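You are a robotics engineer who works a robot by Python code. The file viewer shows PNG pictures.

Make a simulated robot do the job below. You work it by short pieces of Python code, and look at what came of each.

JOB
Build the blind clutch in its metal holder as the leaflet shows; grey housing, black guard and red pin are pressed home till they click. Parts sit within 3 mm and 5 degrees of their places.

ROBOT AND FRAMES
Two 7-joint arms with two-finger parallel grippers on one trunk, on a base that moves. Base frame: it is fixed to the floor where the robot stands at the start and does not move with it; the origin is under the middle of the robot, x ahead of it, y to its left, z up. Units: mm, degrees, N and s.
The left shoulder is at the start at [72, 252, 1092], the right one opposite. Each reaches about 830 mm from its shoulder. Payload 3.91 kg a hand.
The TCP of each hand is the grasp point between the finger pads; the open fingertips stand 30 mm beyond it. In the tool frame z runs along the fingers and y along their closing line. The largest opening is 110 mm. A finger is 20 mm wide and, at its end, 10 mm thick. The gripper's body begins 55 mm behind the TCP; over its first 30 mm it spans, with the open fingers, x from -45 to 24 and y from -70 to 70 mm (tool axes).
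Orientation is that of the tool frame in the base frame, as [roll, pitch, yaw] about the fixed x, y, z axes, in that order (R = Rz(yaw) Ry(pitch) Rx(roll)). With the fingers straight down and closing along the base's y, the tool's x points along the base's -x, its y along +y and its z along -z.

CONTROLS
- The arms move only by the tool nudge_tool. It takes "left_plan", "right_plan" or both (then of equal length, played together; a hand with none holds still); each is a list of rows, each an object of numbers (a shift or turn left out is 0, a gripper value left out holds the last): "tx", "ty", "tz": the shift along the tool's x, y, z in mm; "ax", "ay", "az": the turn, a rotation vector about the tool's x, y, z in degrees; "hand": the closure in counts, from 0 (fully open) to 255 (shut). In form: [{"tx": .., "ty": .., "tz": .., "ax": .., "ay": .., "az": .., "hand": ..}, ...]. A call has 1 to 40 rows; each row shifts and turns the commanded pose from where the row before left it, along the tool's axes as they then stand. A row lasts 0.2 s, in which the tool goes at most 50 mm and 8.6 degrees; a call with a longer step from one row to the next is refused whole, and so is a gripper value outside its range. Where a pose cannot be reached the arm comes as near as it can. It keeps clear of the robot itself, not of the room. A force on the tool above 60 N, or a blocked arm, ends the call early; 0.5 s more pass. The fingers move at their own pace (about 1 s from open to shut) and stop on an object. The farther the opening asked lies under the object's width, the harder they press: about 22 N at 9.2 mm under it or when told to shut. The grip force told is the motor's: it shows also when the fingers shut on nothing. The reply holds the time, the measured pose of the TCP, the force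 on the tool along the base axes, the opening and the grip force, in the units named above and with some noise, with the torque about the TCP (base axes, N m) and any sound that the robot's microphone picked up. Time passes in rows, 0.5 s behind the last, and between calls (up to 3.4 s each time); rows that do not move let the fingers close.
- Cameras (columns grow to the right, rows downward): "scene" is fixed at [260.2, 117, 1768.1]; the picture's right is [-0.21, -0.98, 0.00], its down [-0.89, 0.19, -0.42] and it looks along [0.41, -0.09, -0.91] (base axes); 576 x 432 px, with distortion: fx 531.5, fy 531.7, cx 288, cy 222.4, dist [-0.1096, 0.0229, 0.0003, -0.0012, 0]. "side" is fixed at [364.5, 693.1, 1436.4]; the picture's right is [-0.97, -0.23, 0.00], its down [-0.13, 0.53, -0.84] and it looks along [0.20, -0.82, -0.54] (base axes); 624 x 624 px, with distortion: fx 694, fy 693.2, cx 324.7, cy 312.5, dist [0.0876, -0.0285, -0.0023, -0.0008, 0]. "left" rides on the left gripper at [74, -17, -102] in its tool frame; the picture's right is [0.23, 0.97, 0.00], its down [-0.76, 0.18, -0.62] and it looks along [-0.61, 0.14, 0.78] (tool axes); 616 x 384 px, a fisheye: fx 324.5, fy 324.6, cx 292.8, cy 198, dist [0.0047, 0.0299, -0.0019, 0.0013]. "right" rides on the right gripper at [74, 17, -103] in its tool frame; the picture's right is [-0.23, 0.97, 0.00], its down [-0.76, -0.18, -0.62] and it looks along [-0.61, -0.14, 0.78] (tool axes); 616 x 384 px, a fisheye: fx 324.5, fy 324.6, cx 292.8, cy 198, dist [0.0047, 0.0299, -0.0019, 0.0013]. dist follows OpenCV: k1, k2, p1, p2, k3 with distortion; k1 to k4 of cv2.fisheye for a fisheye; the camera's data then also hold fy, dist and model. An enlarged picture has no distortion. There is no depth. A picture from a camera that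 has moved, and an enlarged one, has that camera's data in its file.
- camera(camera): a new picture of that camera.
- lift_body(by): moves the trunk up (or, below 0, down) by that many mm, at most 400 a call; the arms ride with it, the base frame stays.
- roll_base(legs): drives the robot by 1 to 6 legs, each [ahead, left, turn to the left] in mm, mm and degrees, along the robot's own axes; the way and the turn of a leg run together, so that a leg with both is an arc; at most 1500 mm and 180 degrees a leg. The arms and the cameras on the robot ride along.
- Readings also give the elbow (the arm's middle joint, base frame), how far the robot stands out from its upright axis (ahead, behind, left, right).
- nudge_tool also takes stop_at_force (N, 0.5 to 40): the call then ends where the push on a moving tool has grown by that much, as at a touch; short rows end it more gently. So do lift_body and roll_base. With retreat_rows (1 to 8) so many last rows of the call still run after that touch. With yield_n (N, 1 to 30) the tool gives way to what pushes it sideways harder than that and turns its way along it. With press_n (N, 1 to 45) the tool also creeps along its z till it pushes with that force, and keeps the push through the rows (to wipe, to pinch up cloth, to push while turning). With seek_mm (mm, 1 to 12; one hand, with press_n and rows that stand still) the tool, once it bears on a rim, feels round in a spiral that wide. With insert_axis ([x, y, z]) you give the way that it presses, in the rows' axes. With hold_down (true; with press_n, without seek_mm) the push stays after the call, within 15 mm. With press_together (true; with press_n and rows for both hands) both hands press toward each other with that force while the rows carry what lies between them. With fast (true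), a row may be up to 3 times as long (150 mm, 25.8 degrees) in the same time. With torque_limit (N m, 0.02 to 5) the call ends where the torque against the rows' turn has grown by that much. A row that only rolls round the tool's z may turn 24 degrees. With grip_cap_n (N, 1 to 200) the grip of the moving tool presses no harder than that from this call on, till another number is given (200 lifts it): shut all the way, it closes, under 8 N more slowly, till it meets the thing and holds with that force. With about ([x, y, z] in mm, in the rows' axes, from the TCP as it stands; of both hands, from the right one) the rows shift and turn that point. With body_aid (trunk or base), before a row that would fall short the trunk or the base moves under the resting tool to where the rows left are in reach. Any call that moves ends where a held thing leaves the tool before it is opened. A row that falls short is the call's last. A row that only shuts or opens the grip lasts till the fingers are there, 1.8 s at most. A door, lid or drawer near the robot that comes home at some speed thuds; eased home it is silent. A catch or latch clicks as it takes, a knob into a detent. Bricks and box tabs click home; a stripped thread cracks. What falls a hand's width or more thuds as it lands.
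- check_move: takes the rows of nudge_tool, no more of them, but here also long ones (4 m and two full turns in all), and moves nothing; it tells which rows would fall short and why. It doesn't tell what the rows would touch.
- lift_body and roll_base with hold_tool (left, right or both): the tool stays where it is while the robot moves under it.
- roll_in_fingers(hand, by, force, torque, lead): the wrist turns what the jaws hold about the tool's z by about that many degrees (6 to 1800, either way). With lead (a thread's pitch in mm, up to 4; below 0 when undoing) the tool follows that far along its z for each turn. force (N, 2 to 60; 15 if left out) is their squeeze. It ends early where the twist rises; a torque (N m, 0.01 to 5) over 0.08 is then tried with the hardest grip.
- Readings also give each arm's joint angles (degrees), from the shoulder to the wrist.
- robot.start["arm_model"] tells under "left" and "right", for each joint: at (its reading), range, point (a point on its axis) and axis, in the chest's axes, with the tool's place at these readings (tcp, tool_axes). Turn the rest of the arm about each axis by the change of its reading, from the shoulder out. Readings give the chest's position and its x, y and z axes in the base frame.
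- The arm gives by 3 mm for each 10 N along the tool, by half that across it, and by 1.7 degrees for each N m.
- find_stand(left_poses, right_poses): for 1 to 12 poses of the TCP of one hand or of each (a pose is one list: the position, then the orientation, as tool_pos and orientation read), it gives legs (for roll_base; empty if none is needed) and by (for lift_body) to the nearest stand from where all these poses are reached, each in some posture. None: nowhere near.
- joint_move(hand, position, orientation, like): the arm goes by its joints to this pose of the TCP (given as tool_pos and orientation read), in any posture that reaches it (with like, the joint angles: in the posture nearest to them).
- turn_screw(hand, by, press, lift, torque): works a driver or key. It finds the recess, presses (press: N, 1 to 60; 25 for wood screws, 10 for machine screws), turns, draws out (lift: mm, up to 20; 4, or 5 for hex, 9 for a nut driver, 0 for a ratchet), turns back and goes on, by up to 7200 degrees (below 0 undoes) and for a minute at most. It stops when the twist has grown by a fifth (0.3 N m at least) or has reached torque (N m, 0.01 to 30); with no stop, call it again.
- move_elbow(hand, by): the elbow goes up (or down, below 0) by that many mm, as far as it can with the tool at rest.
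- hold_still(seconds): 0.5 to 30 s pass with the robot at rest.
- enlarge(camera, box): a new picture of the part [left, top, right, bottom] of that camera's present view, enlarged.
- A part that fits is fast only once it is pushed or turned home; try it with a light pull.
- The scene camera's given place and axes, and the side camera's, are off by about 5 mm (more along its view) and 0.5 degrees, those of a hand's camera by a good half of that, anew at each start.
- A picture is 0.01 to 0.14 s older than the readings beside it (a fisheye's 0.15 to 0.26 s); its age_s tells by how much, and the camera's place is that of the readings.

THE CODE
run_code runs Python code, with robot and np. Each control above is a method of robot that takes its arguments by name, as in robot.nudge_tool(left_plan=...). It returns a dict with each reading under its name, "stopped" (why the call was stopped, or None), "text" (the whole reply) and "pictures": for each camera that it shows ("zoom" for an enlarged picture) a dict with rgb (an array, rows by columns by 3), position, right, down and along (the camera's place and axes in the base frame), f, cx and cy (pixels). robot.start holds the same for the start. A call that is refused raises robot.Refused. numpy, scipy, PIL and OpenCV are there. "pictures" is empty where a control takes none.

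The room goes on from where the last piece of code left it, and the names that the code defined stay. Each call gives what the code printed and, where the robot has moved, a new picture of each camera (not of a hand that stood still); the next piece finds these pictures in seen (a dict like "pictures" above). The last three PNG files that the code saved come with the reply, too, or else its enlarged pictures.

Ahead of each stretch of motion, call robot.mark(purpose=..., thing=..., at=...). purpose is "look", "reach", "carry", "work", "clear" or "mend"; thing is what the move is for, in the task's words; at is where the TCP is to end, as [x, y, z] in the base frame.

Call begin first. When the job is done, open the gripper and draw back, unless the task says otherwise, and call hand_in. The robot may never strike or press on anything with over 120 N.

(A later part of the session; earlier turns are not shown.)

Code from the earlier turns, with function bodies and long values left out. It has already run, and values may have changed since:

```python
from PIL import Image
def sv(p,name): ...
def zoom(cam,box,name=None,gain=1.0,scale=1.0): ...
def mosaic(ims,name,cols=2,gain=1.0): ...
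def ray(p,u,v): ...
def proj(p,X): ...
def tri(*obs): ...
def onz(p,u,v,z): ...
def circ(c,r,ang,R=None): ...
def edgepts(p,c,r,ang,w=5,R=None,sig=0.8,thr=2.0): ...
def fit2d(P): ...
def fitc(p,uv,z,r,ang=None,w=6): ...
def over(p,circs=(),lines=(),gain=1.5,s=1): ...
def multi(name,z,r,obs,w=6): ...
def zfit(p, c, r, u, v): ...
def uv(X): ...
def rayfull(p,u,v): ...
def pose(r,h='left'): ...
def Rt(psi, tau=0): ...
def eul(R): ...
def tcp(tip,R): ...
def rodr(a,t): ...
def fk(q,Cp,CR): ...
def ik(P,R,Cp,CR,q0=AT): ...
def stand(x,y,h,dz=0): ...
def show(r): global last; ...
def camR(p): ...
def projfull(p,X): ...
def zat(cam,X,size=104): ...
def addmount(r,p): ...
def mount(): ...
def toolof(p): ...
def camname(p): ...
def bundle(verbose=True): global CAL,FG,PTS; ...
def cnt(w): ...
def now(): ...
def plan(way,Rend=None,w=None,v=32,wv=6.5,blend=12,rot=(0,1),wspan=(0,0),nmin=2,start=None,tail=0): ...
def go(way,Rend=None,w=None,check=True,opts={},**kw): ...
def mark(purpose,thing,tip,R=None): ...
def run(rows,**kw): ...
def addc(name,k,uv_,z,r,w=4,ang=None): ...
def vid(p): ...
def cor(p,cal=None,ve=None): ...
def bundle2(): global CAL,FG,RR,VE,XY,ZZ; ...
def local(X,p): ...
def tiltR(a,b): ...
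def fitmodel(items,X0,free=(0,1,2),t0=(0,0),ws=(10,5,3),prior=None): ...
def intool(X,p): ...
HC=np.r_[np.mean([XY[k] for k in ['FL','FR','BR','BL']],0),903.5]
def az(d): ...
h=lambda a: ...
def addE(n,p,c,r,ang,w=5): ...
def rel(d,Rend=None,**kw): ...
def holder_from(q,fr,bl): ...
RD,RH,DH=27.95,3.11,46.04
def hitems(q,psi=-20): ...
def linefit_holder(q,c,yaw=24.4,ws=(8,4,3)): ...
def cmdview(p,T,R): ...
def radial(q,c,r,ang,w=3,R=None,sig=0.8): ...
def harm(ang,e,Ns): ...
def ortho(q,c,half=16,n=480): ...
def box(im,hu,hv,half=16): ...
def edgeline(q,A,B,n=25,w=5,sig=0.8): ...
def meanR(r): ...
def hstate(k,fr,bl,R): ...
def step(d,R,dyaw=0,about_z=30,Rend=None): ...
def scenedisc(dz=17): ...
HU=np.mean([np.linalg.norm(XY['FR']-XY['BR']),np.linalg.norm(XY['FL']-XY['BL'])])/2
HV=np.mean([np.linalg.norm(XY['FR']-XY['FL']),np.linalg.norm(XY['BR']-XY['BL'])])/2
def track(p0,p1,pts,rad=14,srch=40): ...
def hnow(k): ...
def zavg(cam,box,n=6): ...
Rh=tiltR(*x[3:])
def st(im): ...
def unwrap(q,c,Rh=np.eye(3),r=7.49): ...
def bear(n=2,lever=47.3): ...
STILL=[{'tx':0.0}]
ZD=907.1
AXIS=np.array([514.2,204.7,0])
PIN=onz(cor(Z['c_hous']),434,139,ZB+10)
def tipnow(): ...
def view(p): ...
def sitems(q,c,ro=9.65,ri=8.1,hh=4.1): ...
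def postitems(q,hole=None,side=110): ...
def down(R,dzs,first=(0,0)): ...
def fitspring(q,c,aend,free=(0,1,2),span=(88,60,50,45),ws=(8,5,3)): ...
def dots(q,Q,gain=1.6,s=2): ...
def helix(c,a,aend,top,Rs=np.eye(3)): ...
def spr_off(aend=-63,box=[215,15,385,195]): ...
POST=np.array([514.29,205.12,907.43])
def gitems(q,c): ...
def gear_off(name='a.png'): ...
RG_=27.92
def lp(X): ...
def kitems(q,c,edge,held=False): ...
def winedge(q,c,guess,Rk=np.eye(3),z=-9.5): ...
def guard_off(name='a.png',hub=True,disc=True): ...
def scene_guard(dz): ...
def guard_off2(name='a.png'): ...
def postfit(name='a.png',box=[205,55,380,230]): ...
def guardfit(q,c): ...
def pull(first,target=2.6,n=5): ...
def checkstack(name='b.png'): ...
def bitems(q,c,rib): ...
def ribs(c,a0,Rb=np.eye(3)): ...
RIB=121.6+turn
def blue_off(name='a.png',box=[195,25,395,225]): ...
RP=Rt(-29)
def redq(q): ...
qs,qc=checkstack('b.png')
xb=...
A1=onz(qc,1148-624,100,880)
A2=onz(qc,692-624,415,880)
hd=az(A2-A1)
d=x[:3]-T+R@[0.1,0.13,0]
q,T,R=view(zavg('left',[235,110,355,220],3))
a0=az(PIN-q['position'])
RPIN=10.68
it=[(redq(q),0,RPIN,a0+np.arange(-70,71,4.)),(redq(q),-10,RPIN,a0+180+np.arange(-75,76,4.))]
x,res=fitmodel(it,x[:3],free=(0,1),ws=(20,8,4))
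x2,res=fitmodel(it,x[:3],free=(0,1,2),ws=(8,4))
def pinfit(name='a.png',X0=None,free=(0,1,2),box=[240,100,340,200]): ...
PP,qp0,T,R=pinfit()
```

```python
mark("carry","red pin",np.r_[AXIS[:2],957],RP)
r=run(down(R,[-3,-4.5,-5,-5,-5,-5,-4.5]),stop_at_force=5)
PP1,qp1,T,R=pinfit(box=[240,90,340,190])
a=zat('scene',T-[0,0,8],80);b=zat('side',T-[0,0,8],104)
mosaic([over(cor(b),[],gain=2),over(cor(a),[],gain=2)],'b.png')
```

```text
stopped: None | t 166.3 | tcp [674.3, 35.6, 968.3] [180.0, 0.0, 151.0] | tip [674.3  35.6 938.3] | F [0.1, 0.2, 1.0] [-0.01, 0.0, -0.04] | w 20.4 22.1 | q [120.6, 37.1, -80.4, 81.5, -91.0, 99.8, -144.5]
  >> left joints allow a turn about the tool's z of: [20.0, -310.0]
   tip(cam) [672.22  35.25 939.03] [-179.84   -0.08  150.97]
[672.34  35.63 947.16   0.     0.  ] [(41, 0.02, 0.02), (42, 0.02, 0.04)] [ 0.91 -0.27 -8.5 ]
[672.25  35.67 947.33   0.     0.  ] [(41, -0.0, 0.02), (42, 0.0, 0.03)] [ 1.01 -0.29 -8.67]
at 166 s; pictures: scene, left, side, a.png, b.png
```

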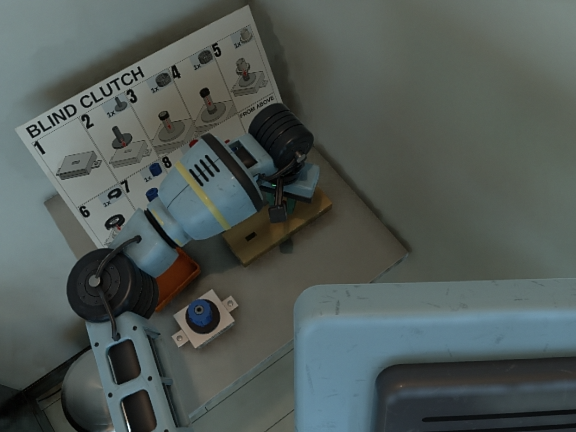

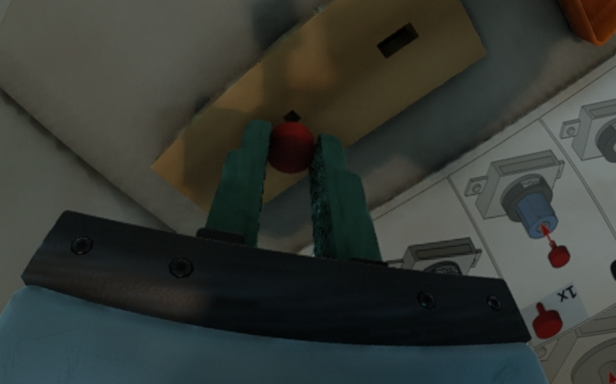

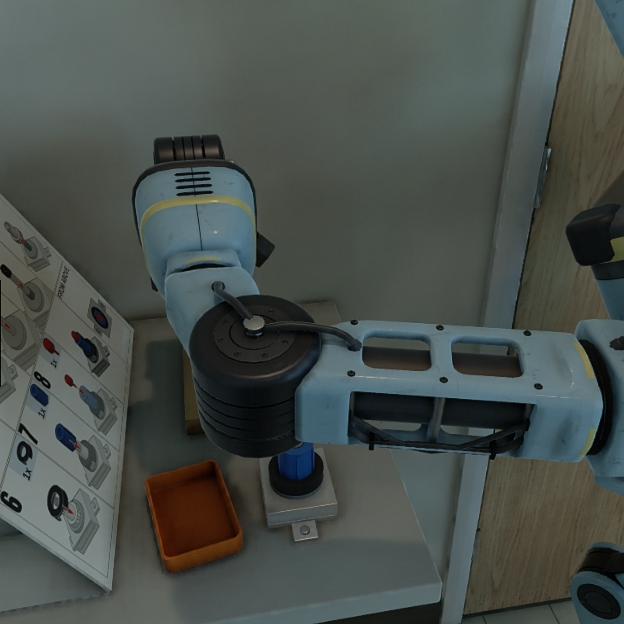

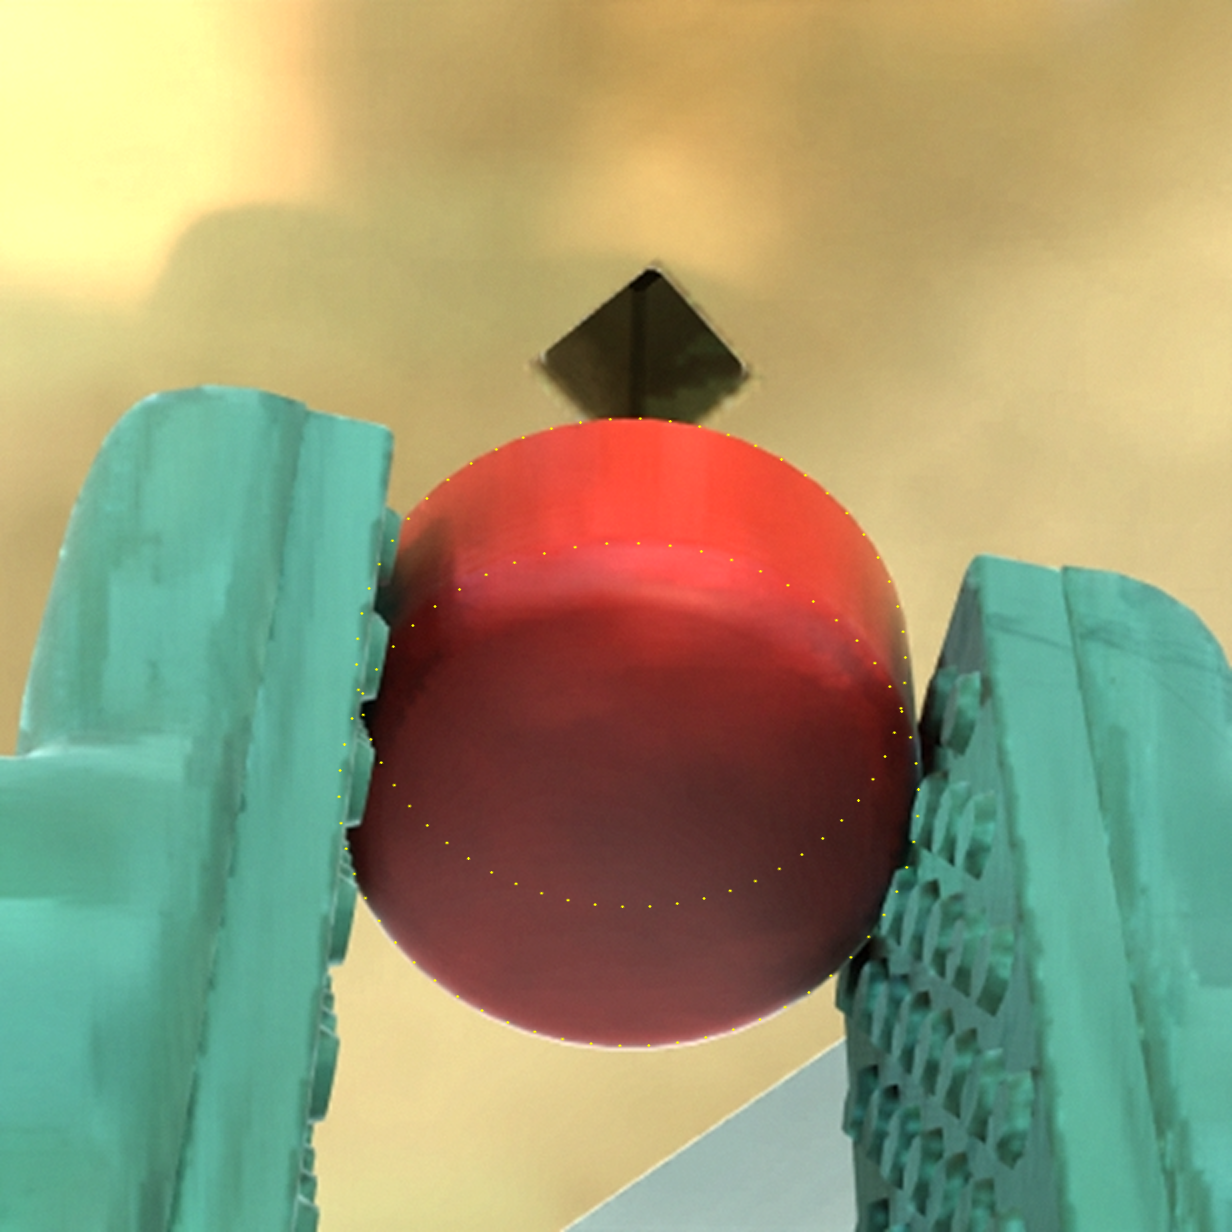

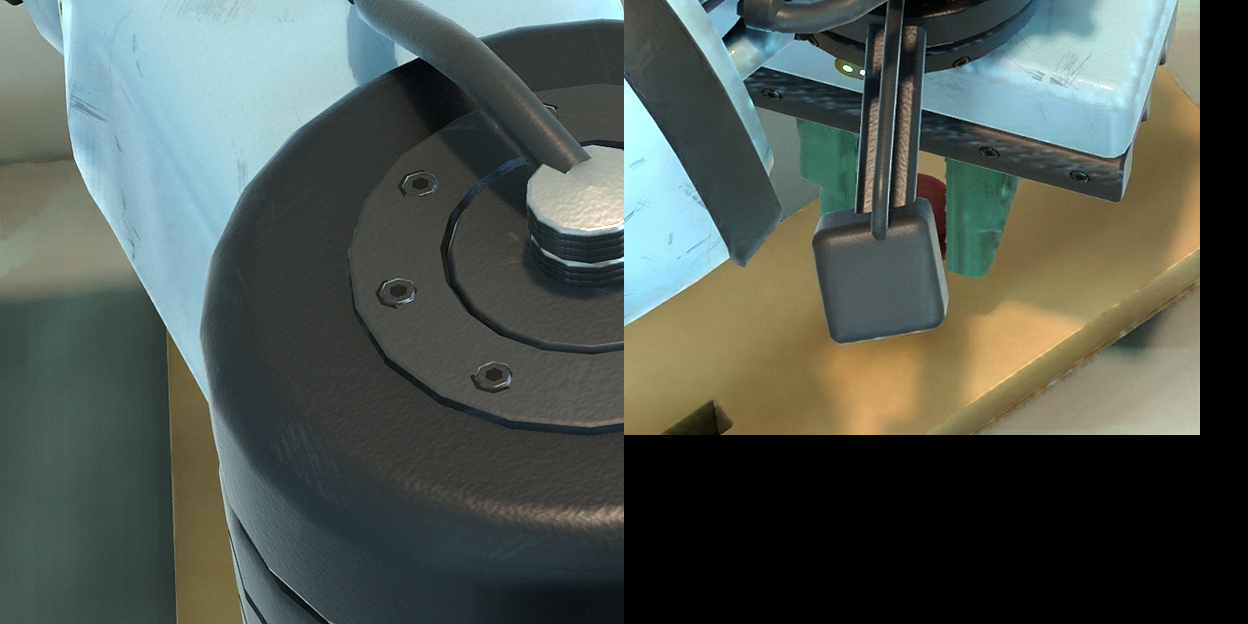

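```python
T,R=tipnow();PP=PP1
G_=np.r_[514.6,204.7,0]-RP@[PP[0],PP[1],0];u=(T-G_)*[1,1,0];u/=np.linalg.norm(u)
way=[T+[0,0,14],G_+70*u+[0,0,993],G_+[0,0,993],G_+[0,0,978]]
mark("carry","red pin",G_+[0,0,957],RP)
r=go(way,RP,start=(T,R),v=30,blend=13,tail=4)
PP2,qp2,T,R=pinfit('b.png',box=[240,90,340,190])
def pin_off(name='a.png',box=[205,40,380,215]):
    q,T,R=view(zavg('left',box,3));a0=az(np.r_[AXIS[:2],ZD]-q['position'])
    it=[(q,-5,RD,a0+180+np.arange(-66,67,3.)),(q,12.66,RG_,a0+180+np.r_[np.arange(-100,-72,2.),np.arange(72,96,2.)])]
    xp,res=fitmodel(it,np.r_[AXIS[:2],ZD],ws=(14,6,3));print('post',xp[:3],res)
    c=T+R@PP
    Image.fromarray(over(q,[(xp[:3]-[0,0,5],RD),(xp[:3]+[0,0,12.66],RG_),(xp[:3]+[0,0,DH],RH),(xp[:3]+[-.14,.35,45.63],17.47),(c,RPIN),(c+10*R[:,2],RPIN)],s=2,gain=2.2)).save(name)
    print('post - stem tip',xp[:3]+[0,0,47.3]-(c+25*R[:,2]))
    return xp[:3],q,T,R
xp,q,T,R=pin_off()
```

```text
check: 16 rows; every row is in reach
stopped: None | t 169.6 | tcp [515.7, 205.2, 1005.9] [-179.8, 0.1, 151.2] | tip [515.7  205.08 975.9 ] | F [0.8, 0.1, 0.3] [0.0, 0.0, -0.01] | w 20.4 22.0 | q [122.1, 74.4, -72.8, 126.5, -77.8, 104.9, -135.0]
  >> left joints allow a turn about the tool's z of: [30.0, -300.0]
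   tip(cam) [517.31 205.34 978.9 ] [179.94   0.09 151.  ]
[515.61 205.37 985.9    0.     0.  ] [(41, 0.02, 0.02), (43, 0.02, 0.04)] [ 0.84 -0.31 -8.5 ]
[515.53 205.39 986.04   0.     0.  ] [(41, 0.0, 0.02), (43, 0.0, 0.04)] [ 0.92 -0.32 -8.64]
post [514.98 204.92 907.24] [(45, -0.0, 0.04), (26, 0.0, 0.04)]
post - stem tip [-0.61 -0.47 -6.36]
at 170 s; pictures: scene, left, side, b.png, a.png
```

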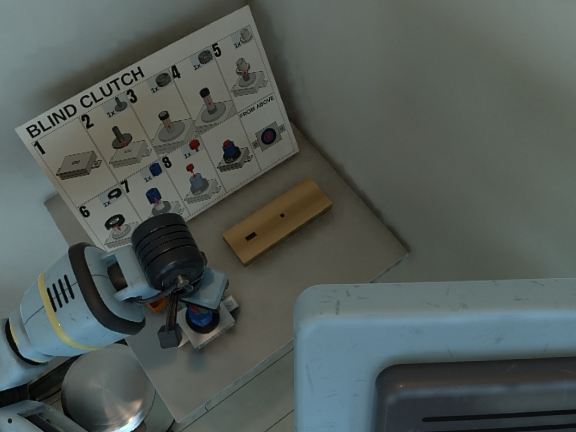

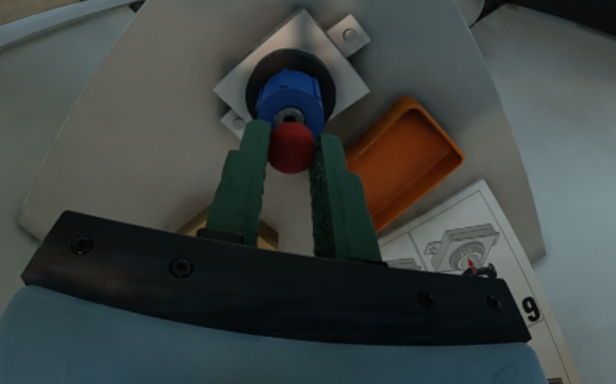

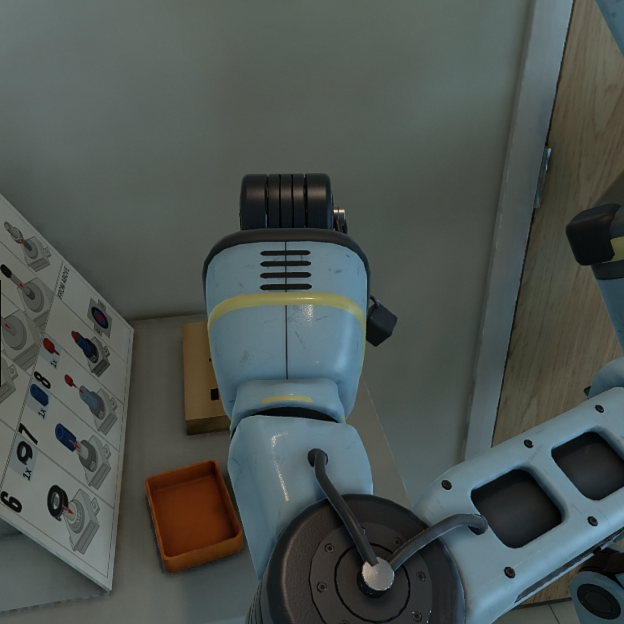

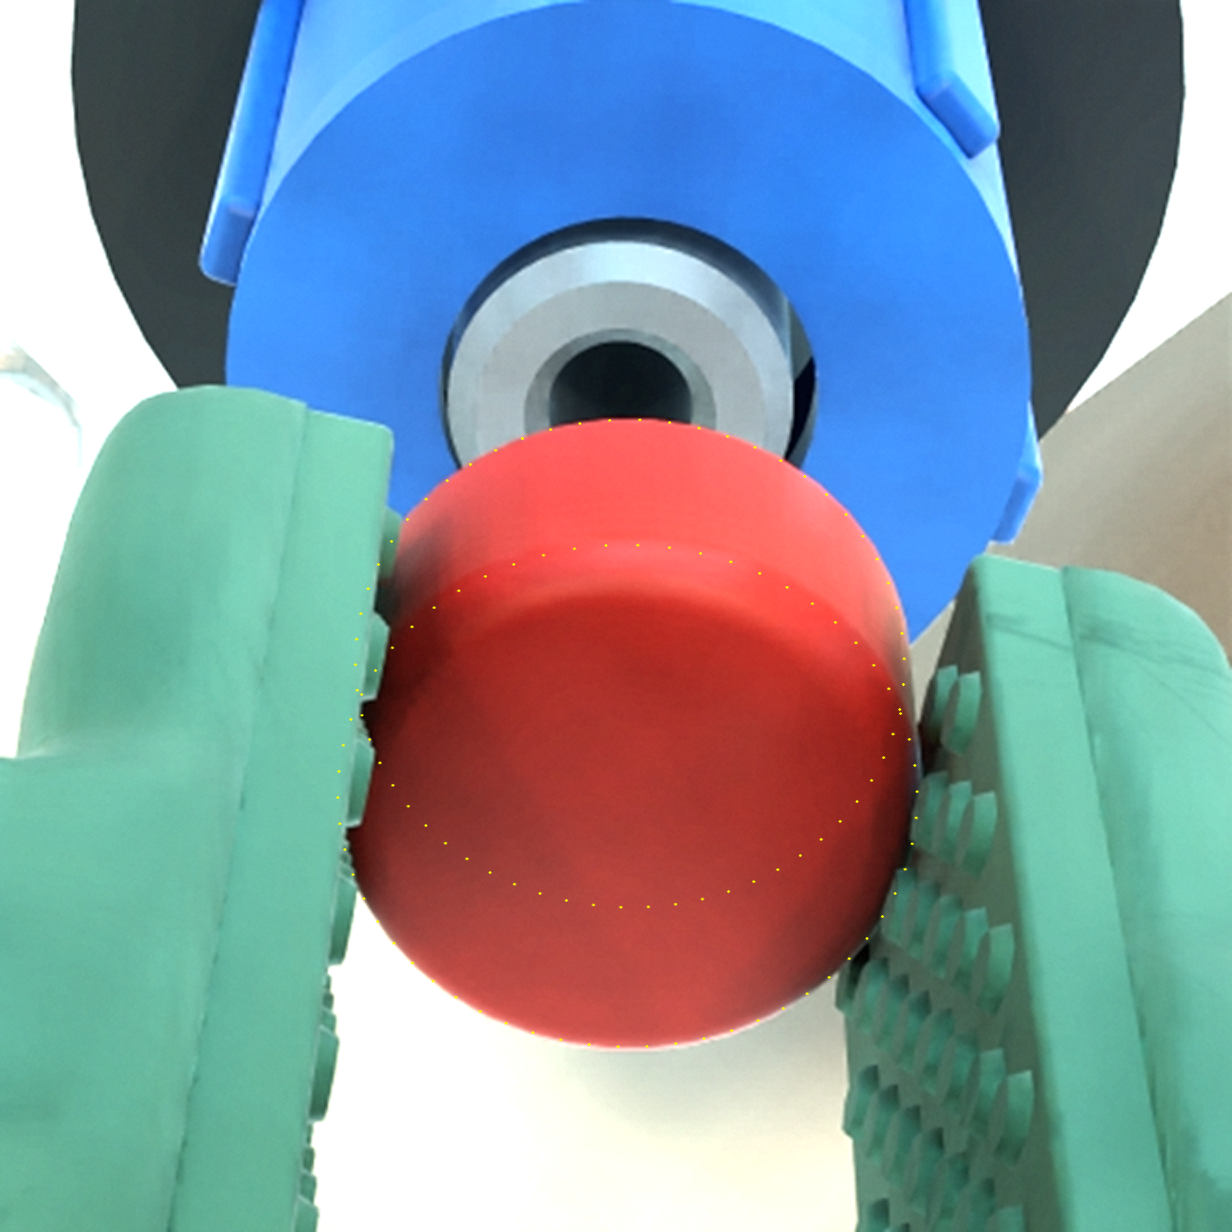

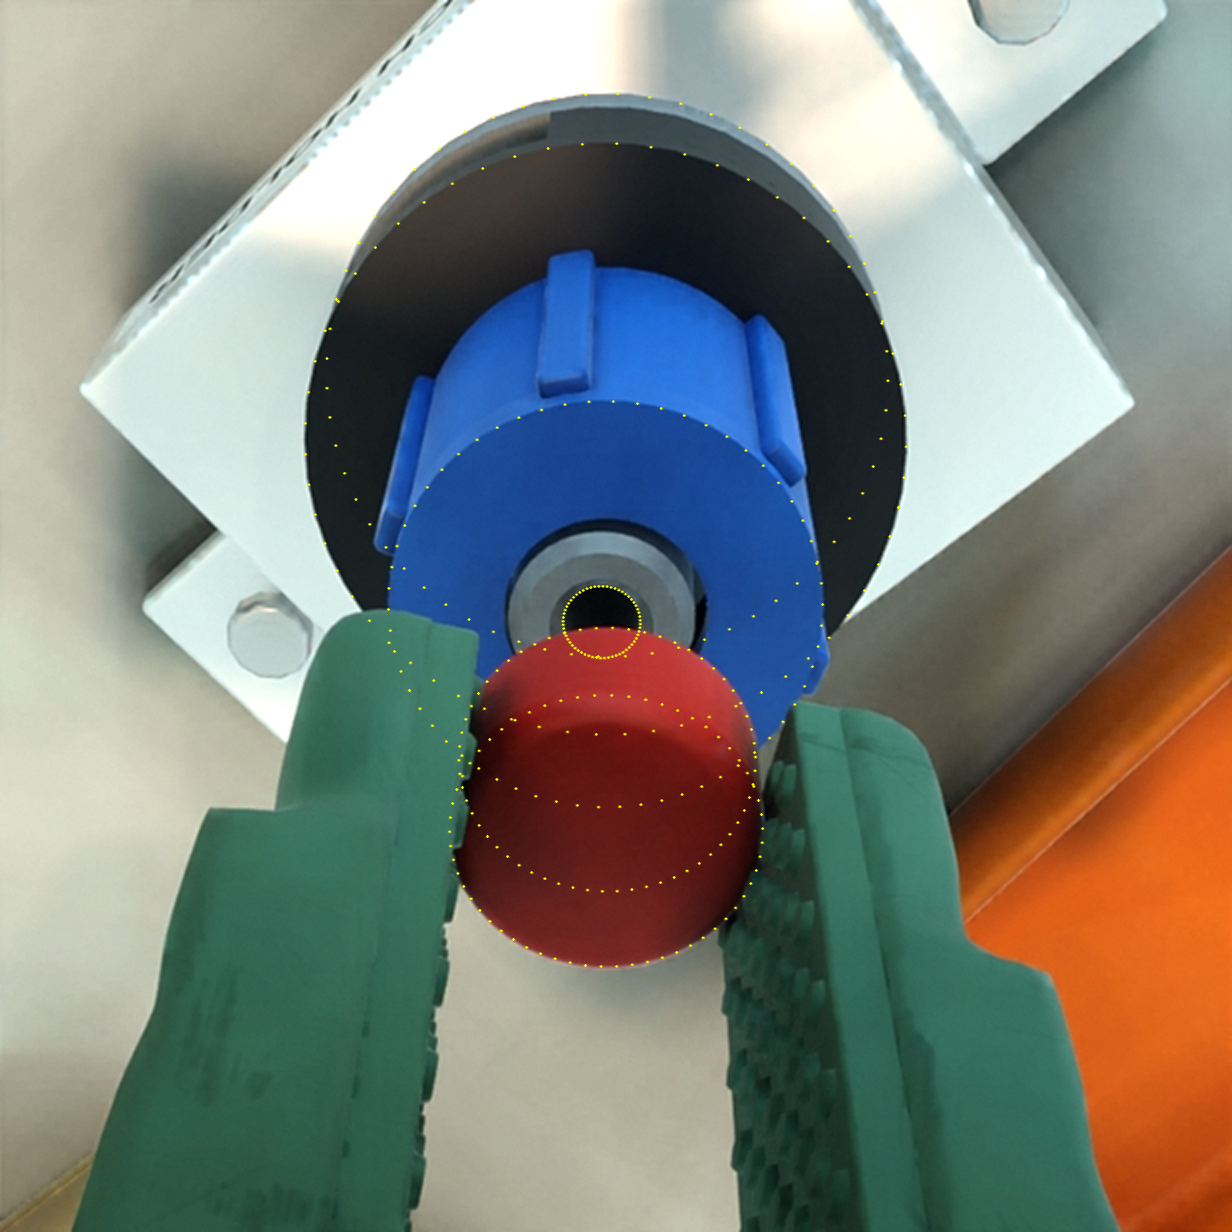

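```python
PP=PP2
d=xp-(T+R@PP+25*R[:,2])
r=run(down(R,[1.7,1.8,1.5],first=d[:2])+STILL*3,stop_at_force=3)
xp,q,T,R=pin_off()
a=zat('scene',np.r_[AXIS[:2],965],64);Image.fromarray(over(cor(a),[],gain=2,s=2)).save('b.png')
```

```text
stopped: None | t 171.0 | tcp [515.0, 205.0, 1002.5] [-179.9, 0.1, 150.9] | tip [515.02 204.93 972.5 ] | F [-0.4, -0.5, -0.8] [-0.01, 0.01, 0.0] | w 20.4 21.9 | q [121.6, 74.6, -73.0, 127.0, -78.2, 104.4, -134.9]
  >> left joints allow a turn about the tool's z of: [30.0, -300.0]
   tip(cam) [515.35 205.25 972.7 ] [-179.95    0.11  151.05]
post [514.6  204.97 906.67] [(44, -0.02, 0.03), (26, 0.01, 0.04)]
post - stem tip [ 0.28 -0.22 -2.13]
at 171 s; pictures: scene, left, side, a.png, b.png
```

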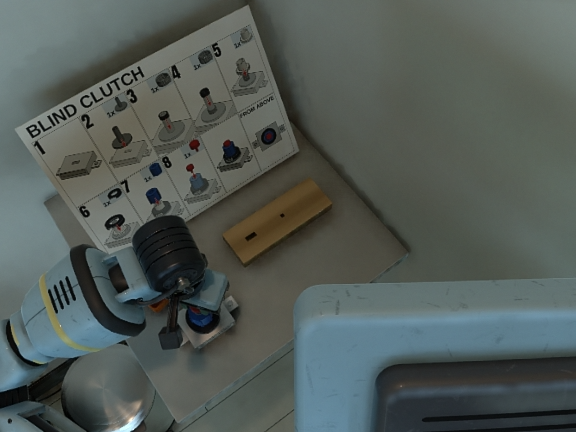

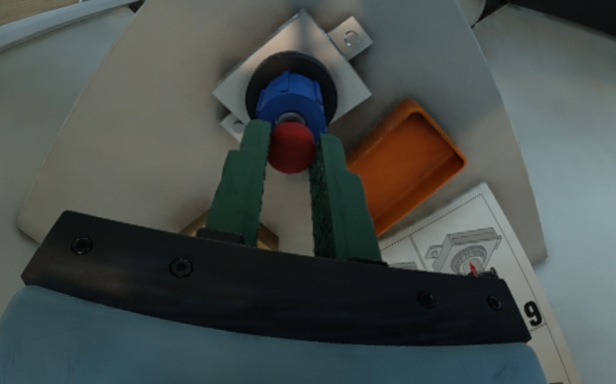

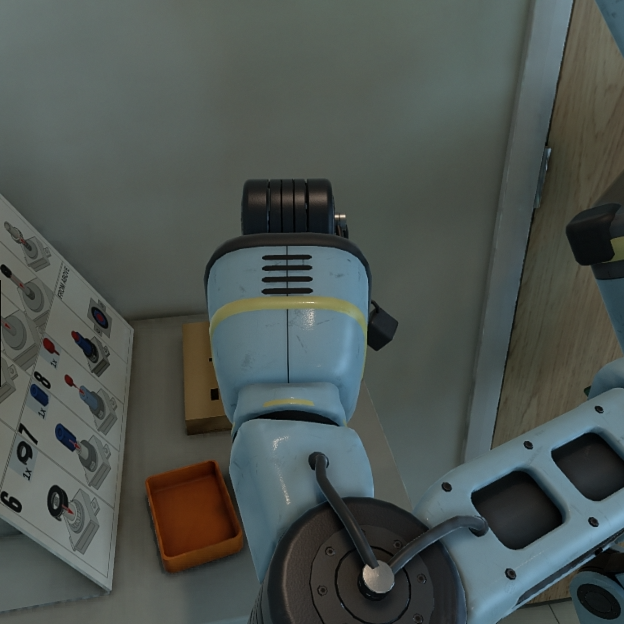

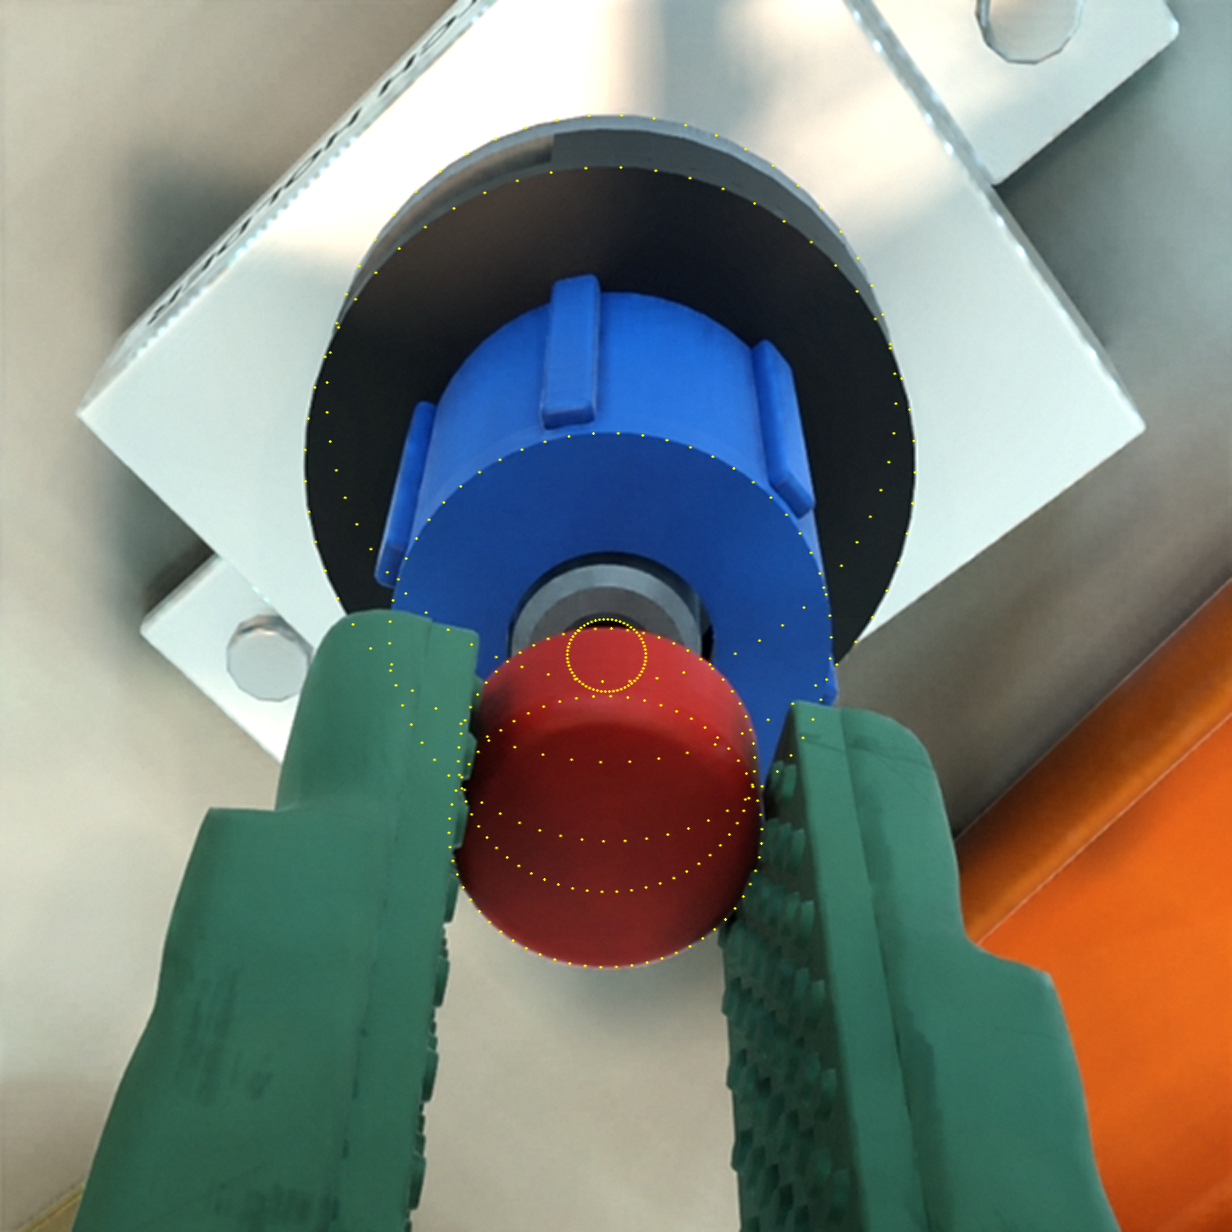

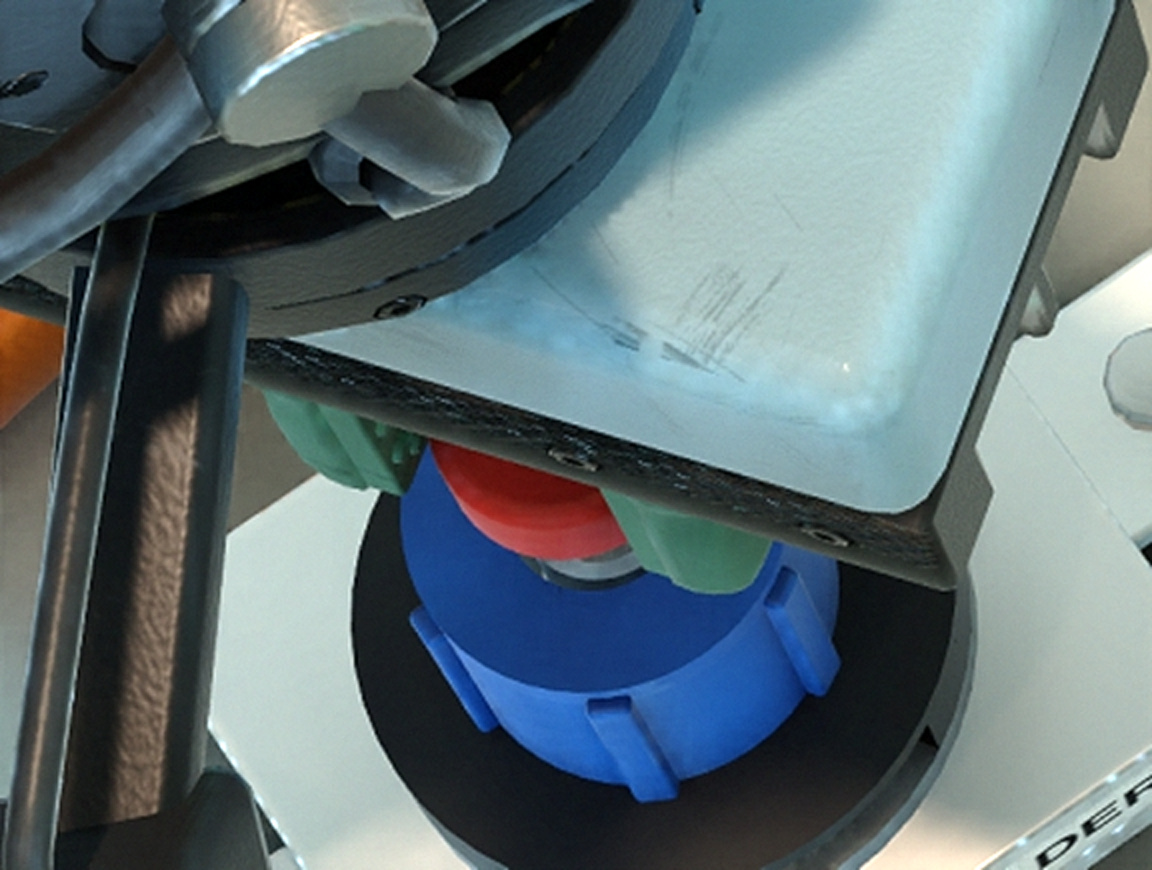

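```python
d=xp-(T+R@PP+25*R[:,2])
r=run(down(R,[1.5,1.5,1.8,2,2.2,2.2,2,1.6,1.2,1,1],first=d[:2]*0.7)+STILL*2,stop_at_force=4)
PP3,qp3,T,R=pinfit('b.png',box=[240,90,340,190])
xp,q,T,R=pin_off()
print('pin top over disc',(T+R@PP3-xp))
```

```text
stopped: stopped in row 8 (left hand): the force on the tool changed by as much as was asked; the commanded pose now lies on the row's line, as far along as the tool got | t 173.1 | tcp [514.6, 203.9, 990.9] [180.0, -0.1, 151.0] | tip [514.55 203.93 960.9 ] | F [-2.3, 0.7, -2.3] [0.03, 0.14, -0.03] | w 20.4 21.8 | q [120.0, 74.9, -73.5, 127.4, -79.5, 103.1, -135.1]
  >> left joints allow a turn about the tool's z of: [30.0, -300.0]
  >> stopped in row 8 (left hand): the force on the tool changed by as much as was asked; the commanded pose now lies on the row's line, as far along as the tool got
   tip(cam) [515.09 204.16 961.33] [-179.9    -0.16  150.9 ]
[513.86 204.24 969.62   0.     0.  ] [(41, 0.02, 0.02), (43, 0.04, 0.06)] [ 0.96 -0.3  -8.5 ]
[513.7  204.3  969.89   0.     0.  ] [(41, -0.0, 0.02), (43, 0.02, 0.06)] [ 1.13 -0.33 -8.77]
post [514.31 204.31 906.43] [(44, -0.01, 0.04), (26, 0.02, 0.04)]
post - stem tip [0.42 0.12 9.11]
pin top over disc [-0.46 -0.06 63.19]
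at 173 s; pictures: scene, left, side, b.png, a.png
```

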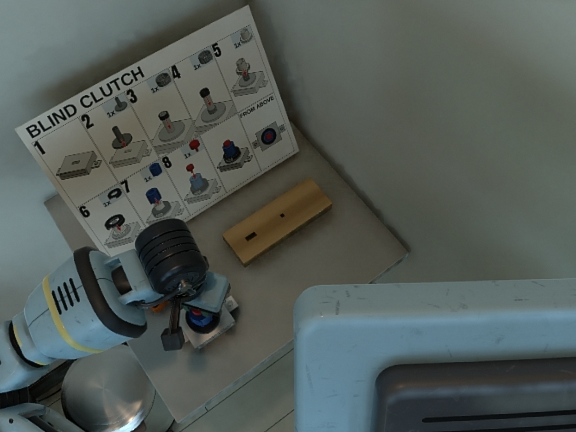

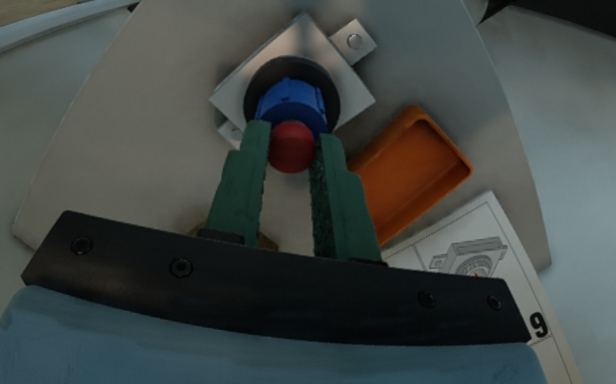

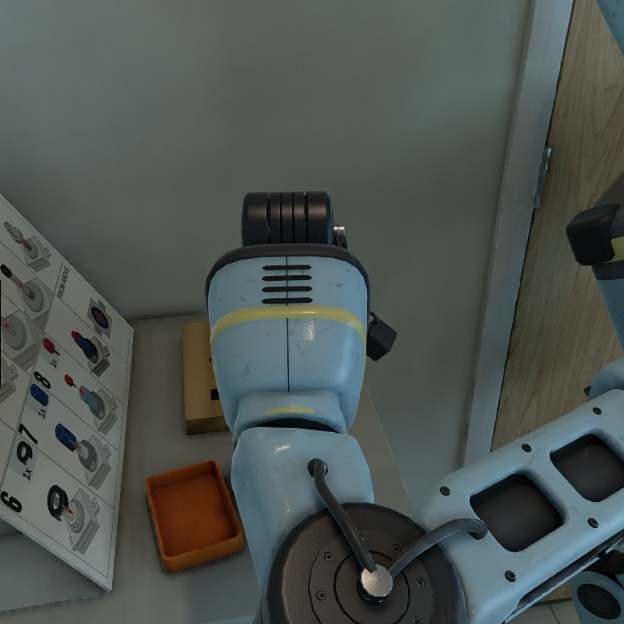

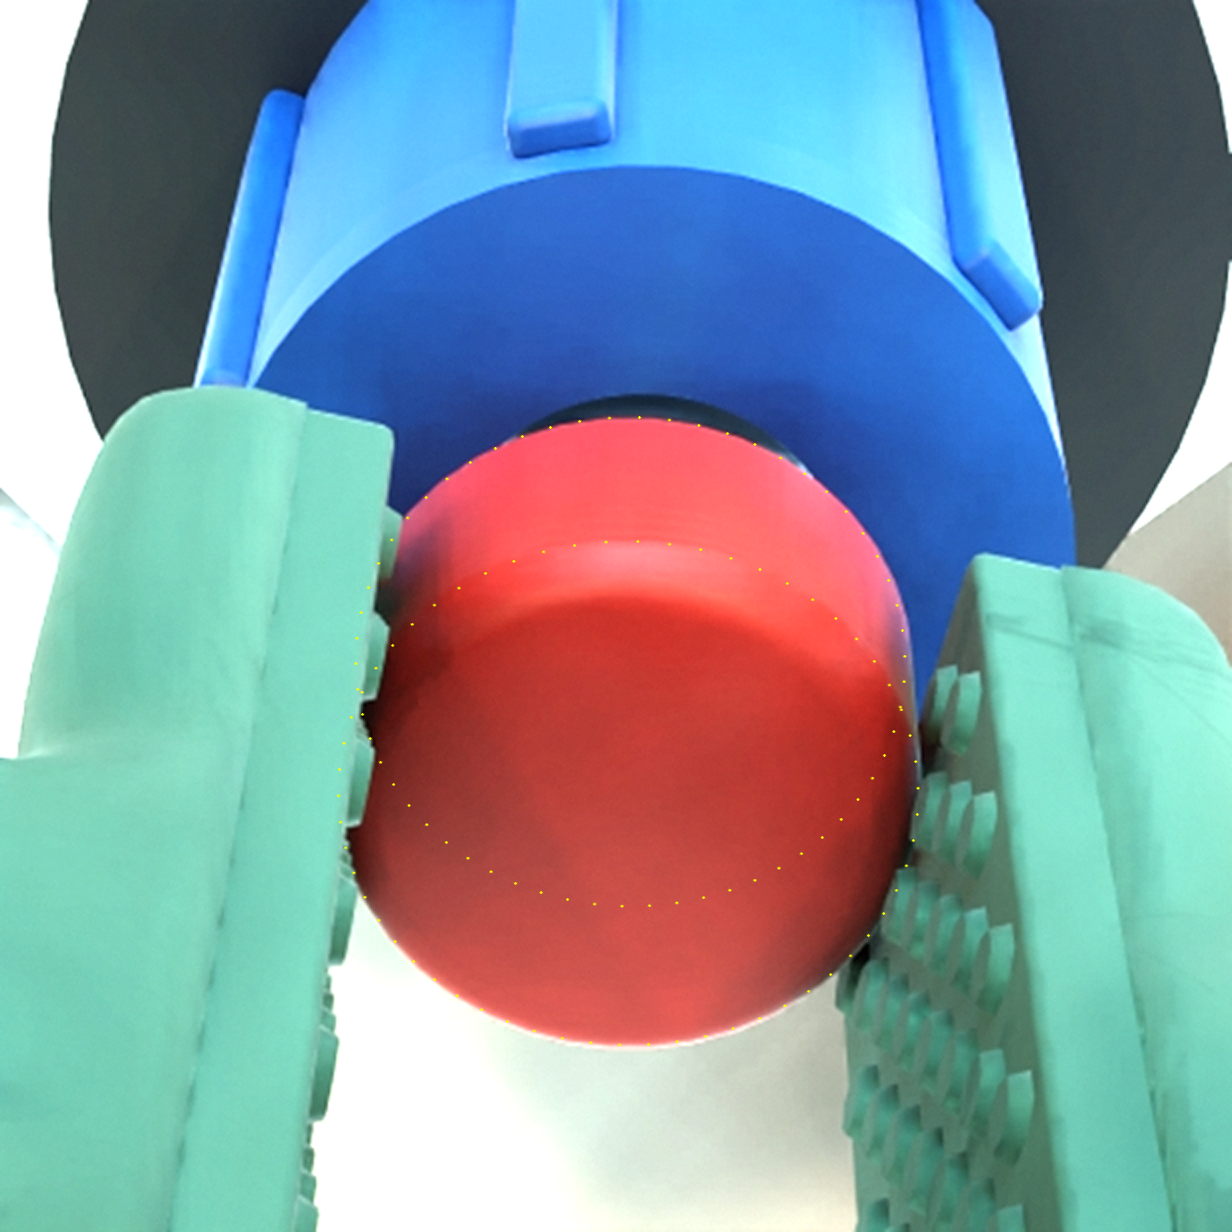

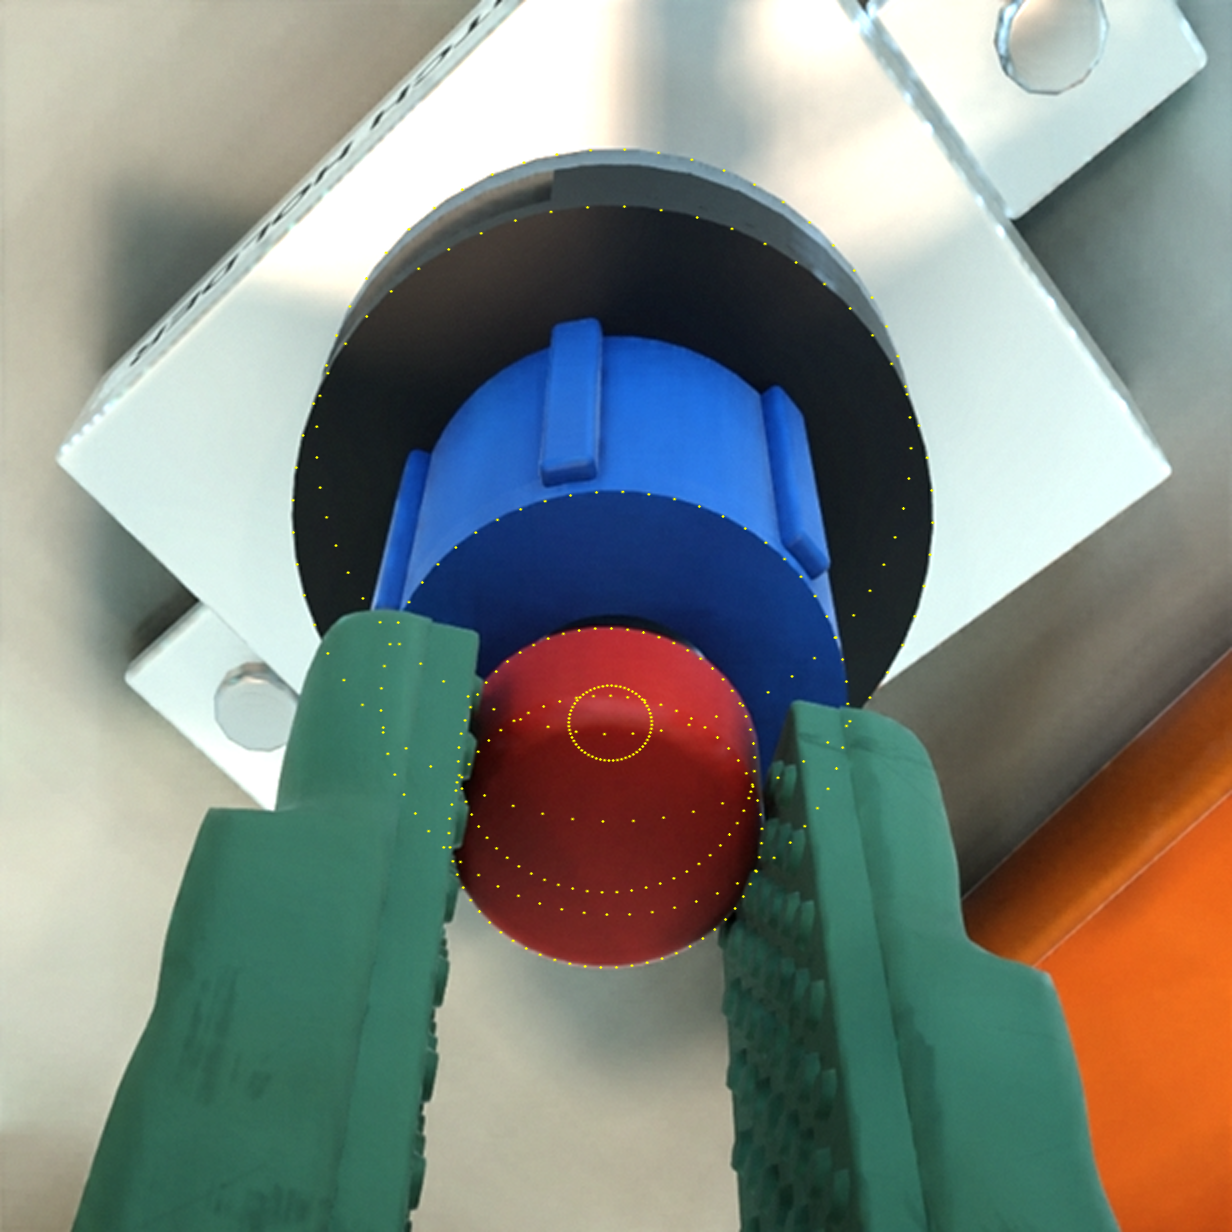

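```python
mark("work","red pin",np.r_[T[:2],T[2]-5.9],R)
rows=[step([-0.3,0.1,0],R)]+STILL*8
r=run(rows,press_n=13)
print(r['text'])
PP3,qp3,T,R=pinfit('b.png',box=[240,90,340,190])
xp,q,T,R=pin_off()
print('pin top over disc',(T+R@PP3-xp))
```

```text
stopped: None | t 175.2 | tcp [514.8, 203.8, 986.3] [180.0, 0.2, 151.2] | tip [514.89 203.75 956.3 ] | F [-3.5, 2.8, 13.2] [0.07, 0.09, -0.02] | w 20.4 21.9 | q [119.1, 75.2, -73.6, 127.7, -80.5, 102.3, -135.3]
  >> left joints allow a turn about the tool's z of: [30.0, -300.0]
  >> heard: snap
   tip(cam) [515.61 205.93 955.53] [179.96   0.19 151.04]
clock: 175.2
left_tool_pos: [514.8, 203.8, 986.3]
left_orientation: [180.0, 0.2, 151.2]
left_ft_force: [-3.5, 2.8, 13.2]
left_mean force: [-3.42, 2.39, 10.26]
left_wrist_torque: [0.07, 0.09, -0.02]
left_gripper_width: 20.4
left_grasp_force: 21.9
left_joint angles: [119.1, 75.2, -73.6, 127.7, -80.5, 102.3, -135.3]
left_elbow: [404.7, 481.3, 1103.3]
right_tool_pos: [141.3, -239.9, 702.3]
right_orientation: [177.2, 44.9, 168.6]
right_ft_force: [0.0, -0.1, 0.1]
right_mean force: [-0.07, -0.32, -0.24]
right_wrist_torque: [0.01, -0.01, -0.02]
right_gripper_width: 109.7
right_grasp_force: 0.0
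right_joint angles: [-38.3, 7.7, -8.2, 142.8, -3.4, -29.5, 0.6]
right_elbow: [-277.6, -183.3, 949.0]
left joints allow a turn about the tool's z of: [30.0, -300.0]
trunk travel left (down, up): [-362.0, 152.0]
robot x, y, heading: [36.7, 16.9, -20.3]
stands out: [436.0, 304.0, 636.0, 349.0]
chest position: [84.3, -2.4, 1108.4]
chest axes: [[0.8143, -0.2982, -0.4981], [0.3441, 0.9389, 0.0004], [0.4675, -0.1717, 0.8671]]
heard: snap
[514.27 205.07 964.41   0.     0.  ] [(41, 0.02, 0.03), (44, 0.04, 0.06)] [ 0.94 -0.27 -8.5 ]
[514.11 205.12 964.68   0.     0.  ] [(40, 0.0, 0.02), (44, 0.01, 0.05)] [ 1.1  -0.3  -8.77]
post [514.84 205.05 906.41] [(42, -0.01, 0.04), (26, 0.0, 0.04)]
post - stem tip [ 0.43  0.09 14.3 ]
pin top over disc [-0.57  0.02 58.  ]
at 175 s; pictures: scene, left, side, b.png, a.png
```

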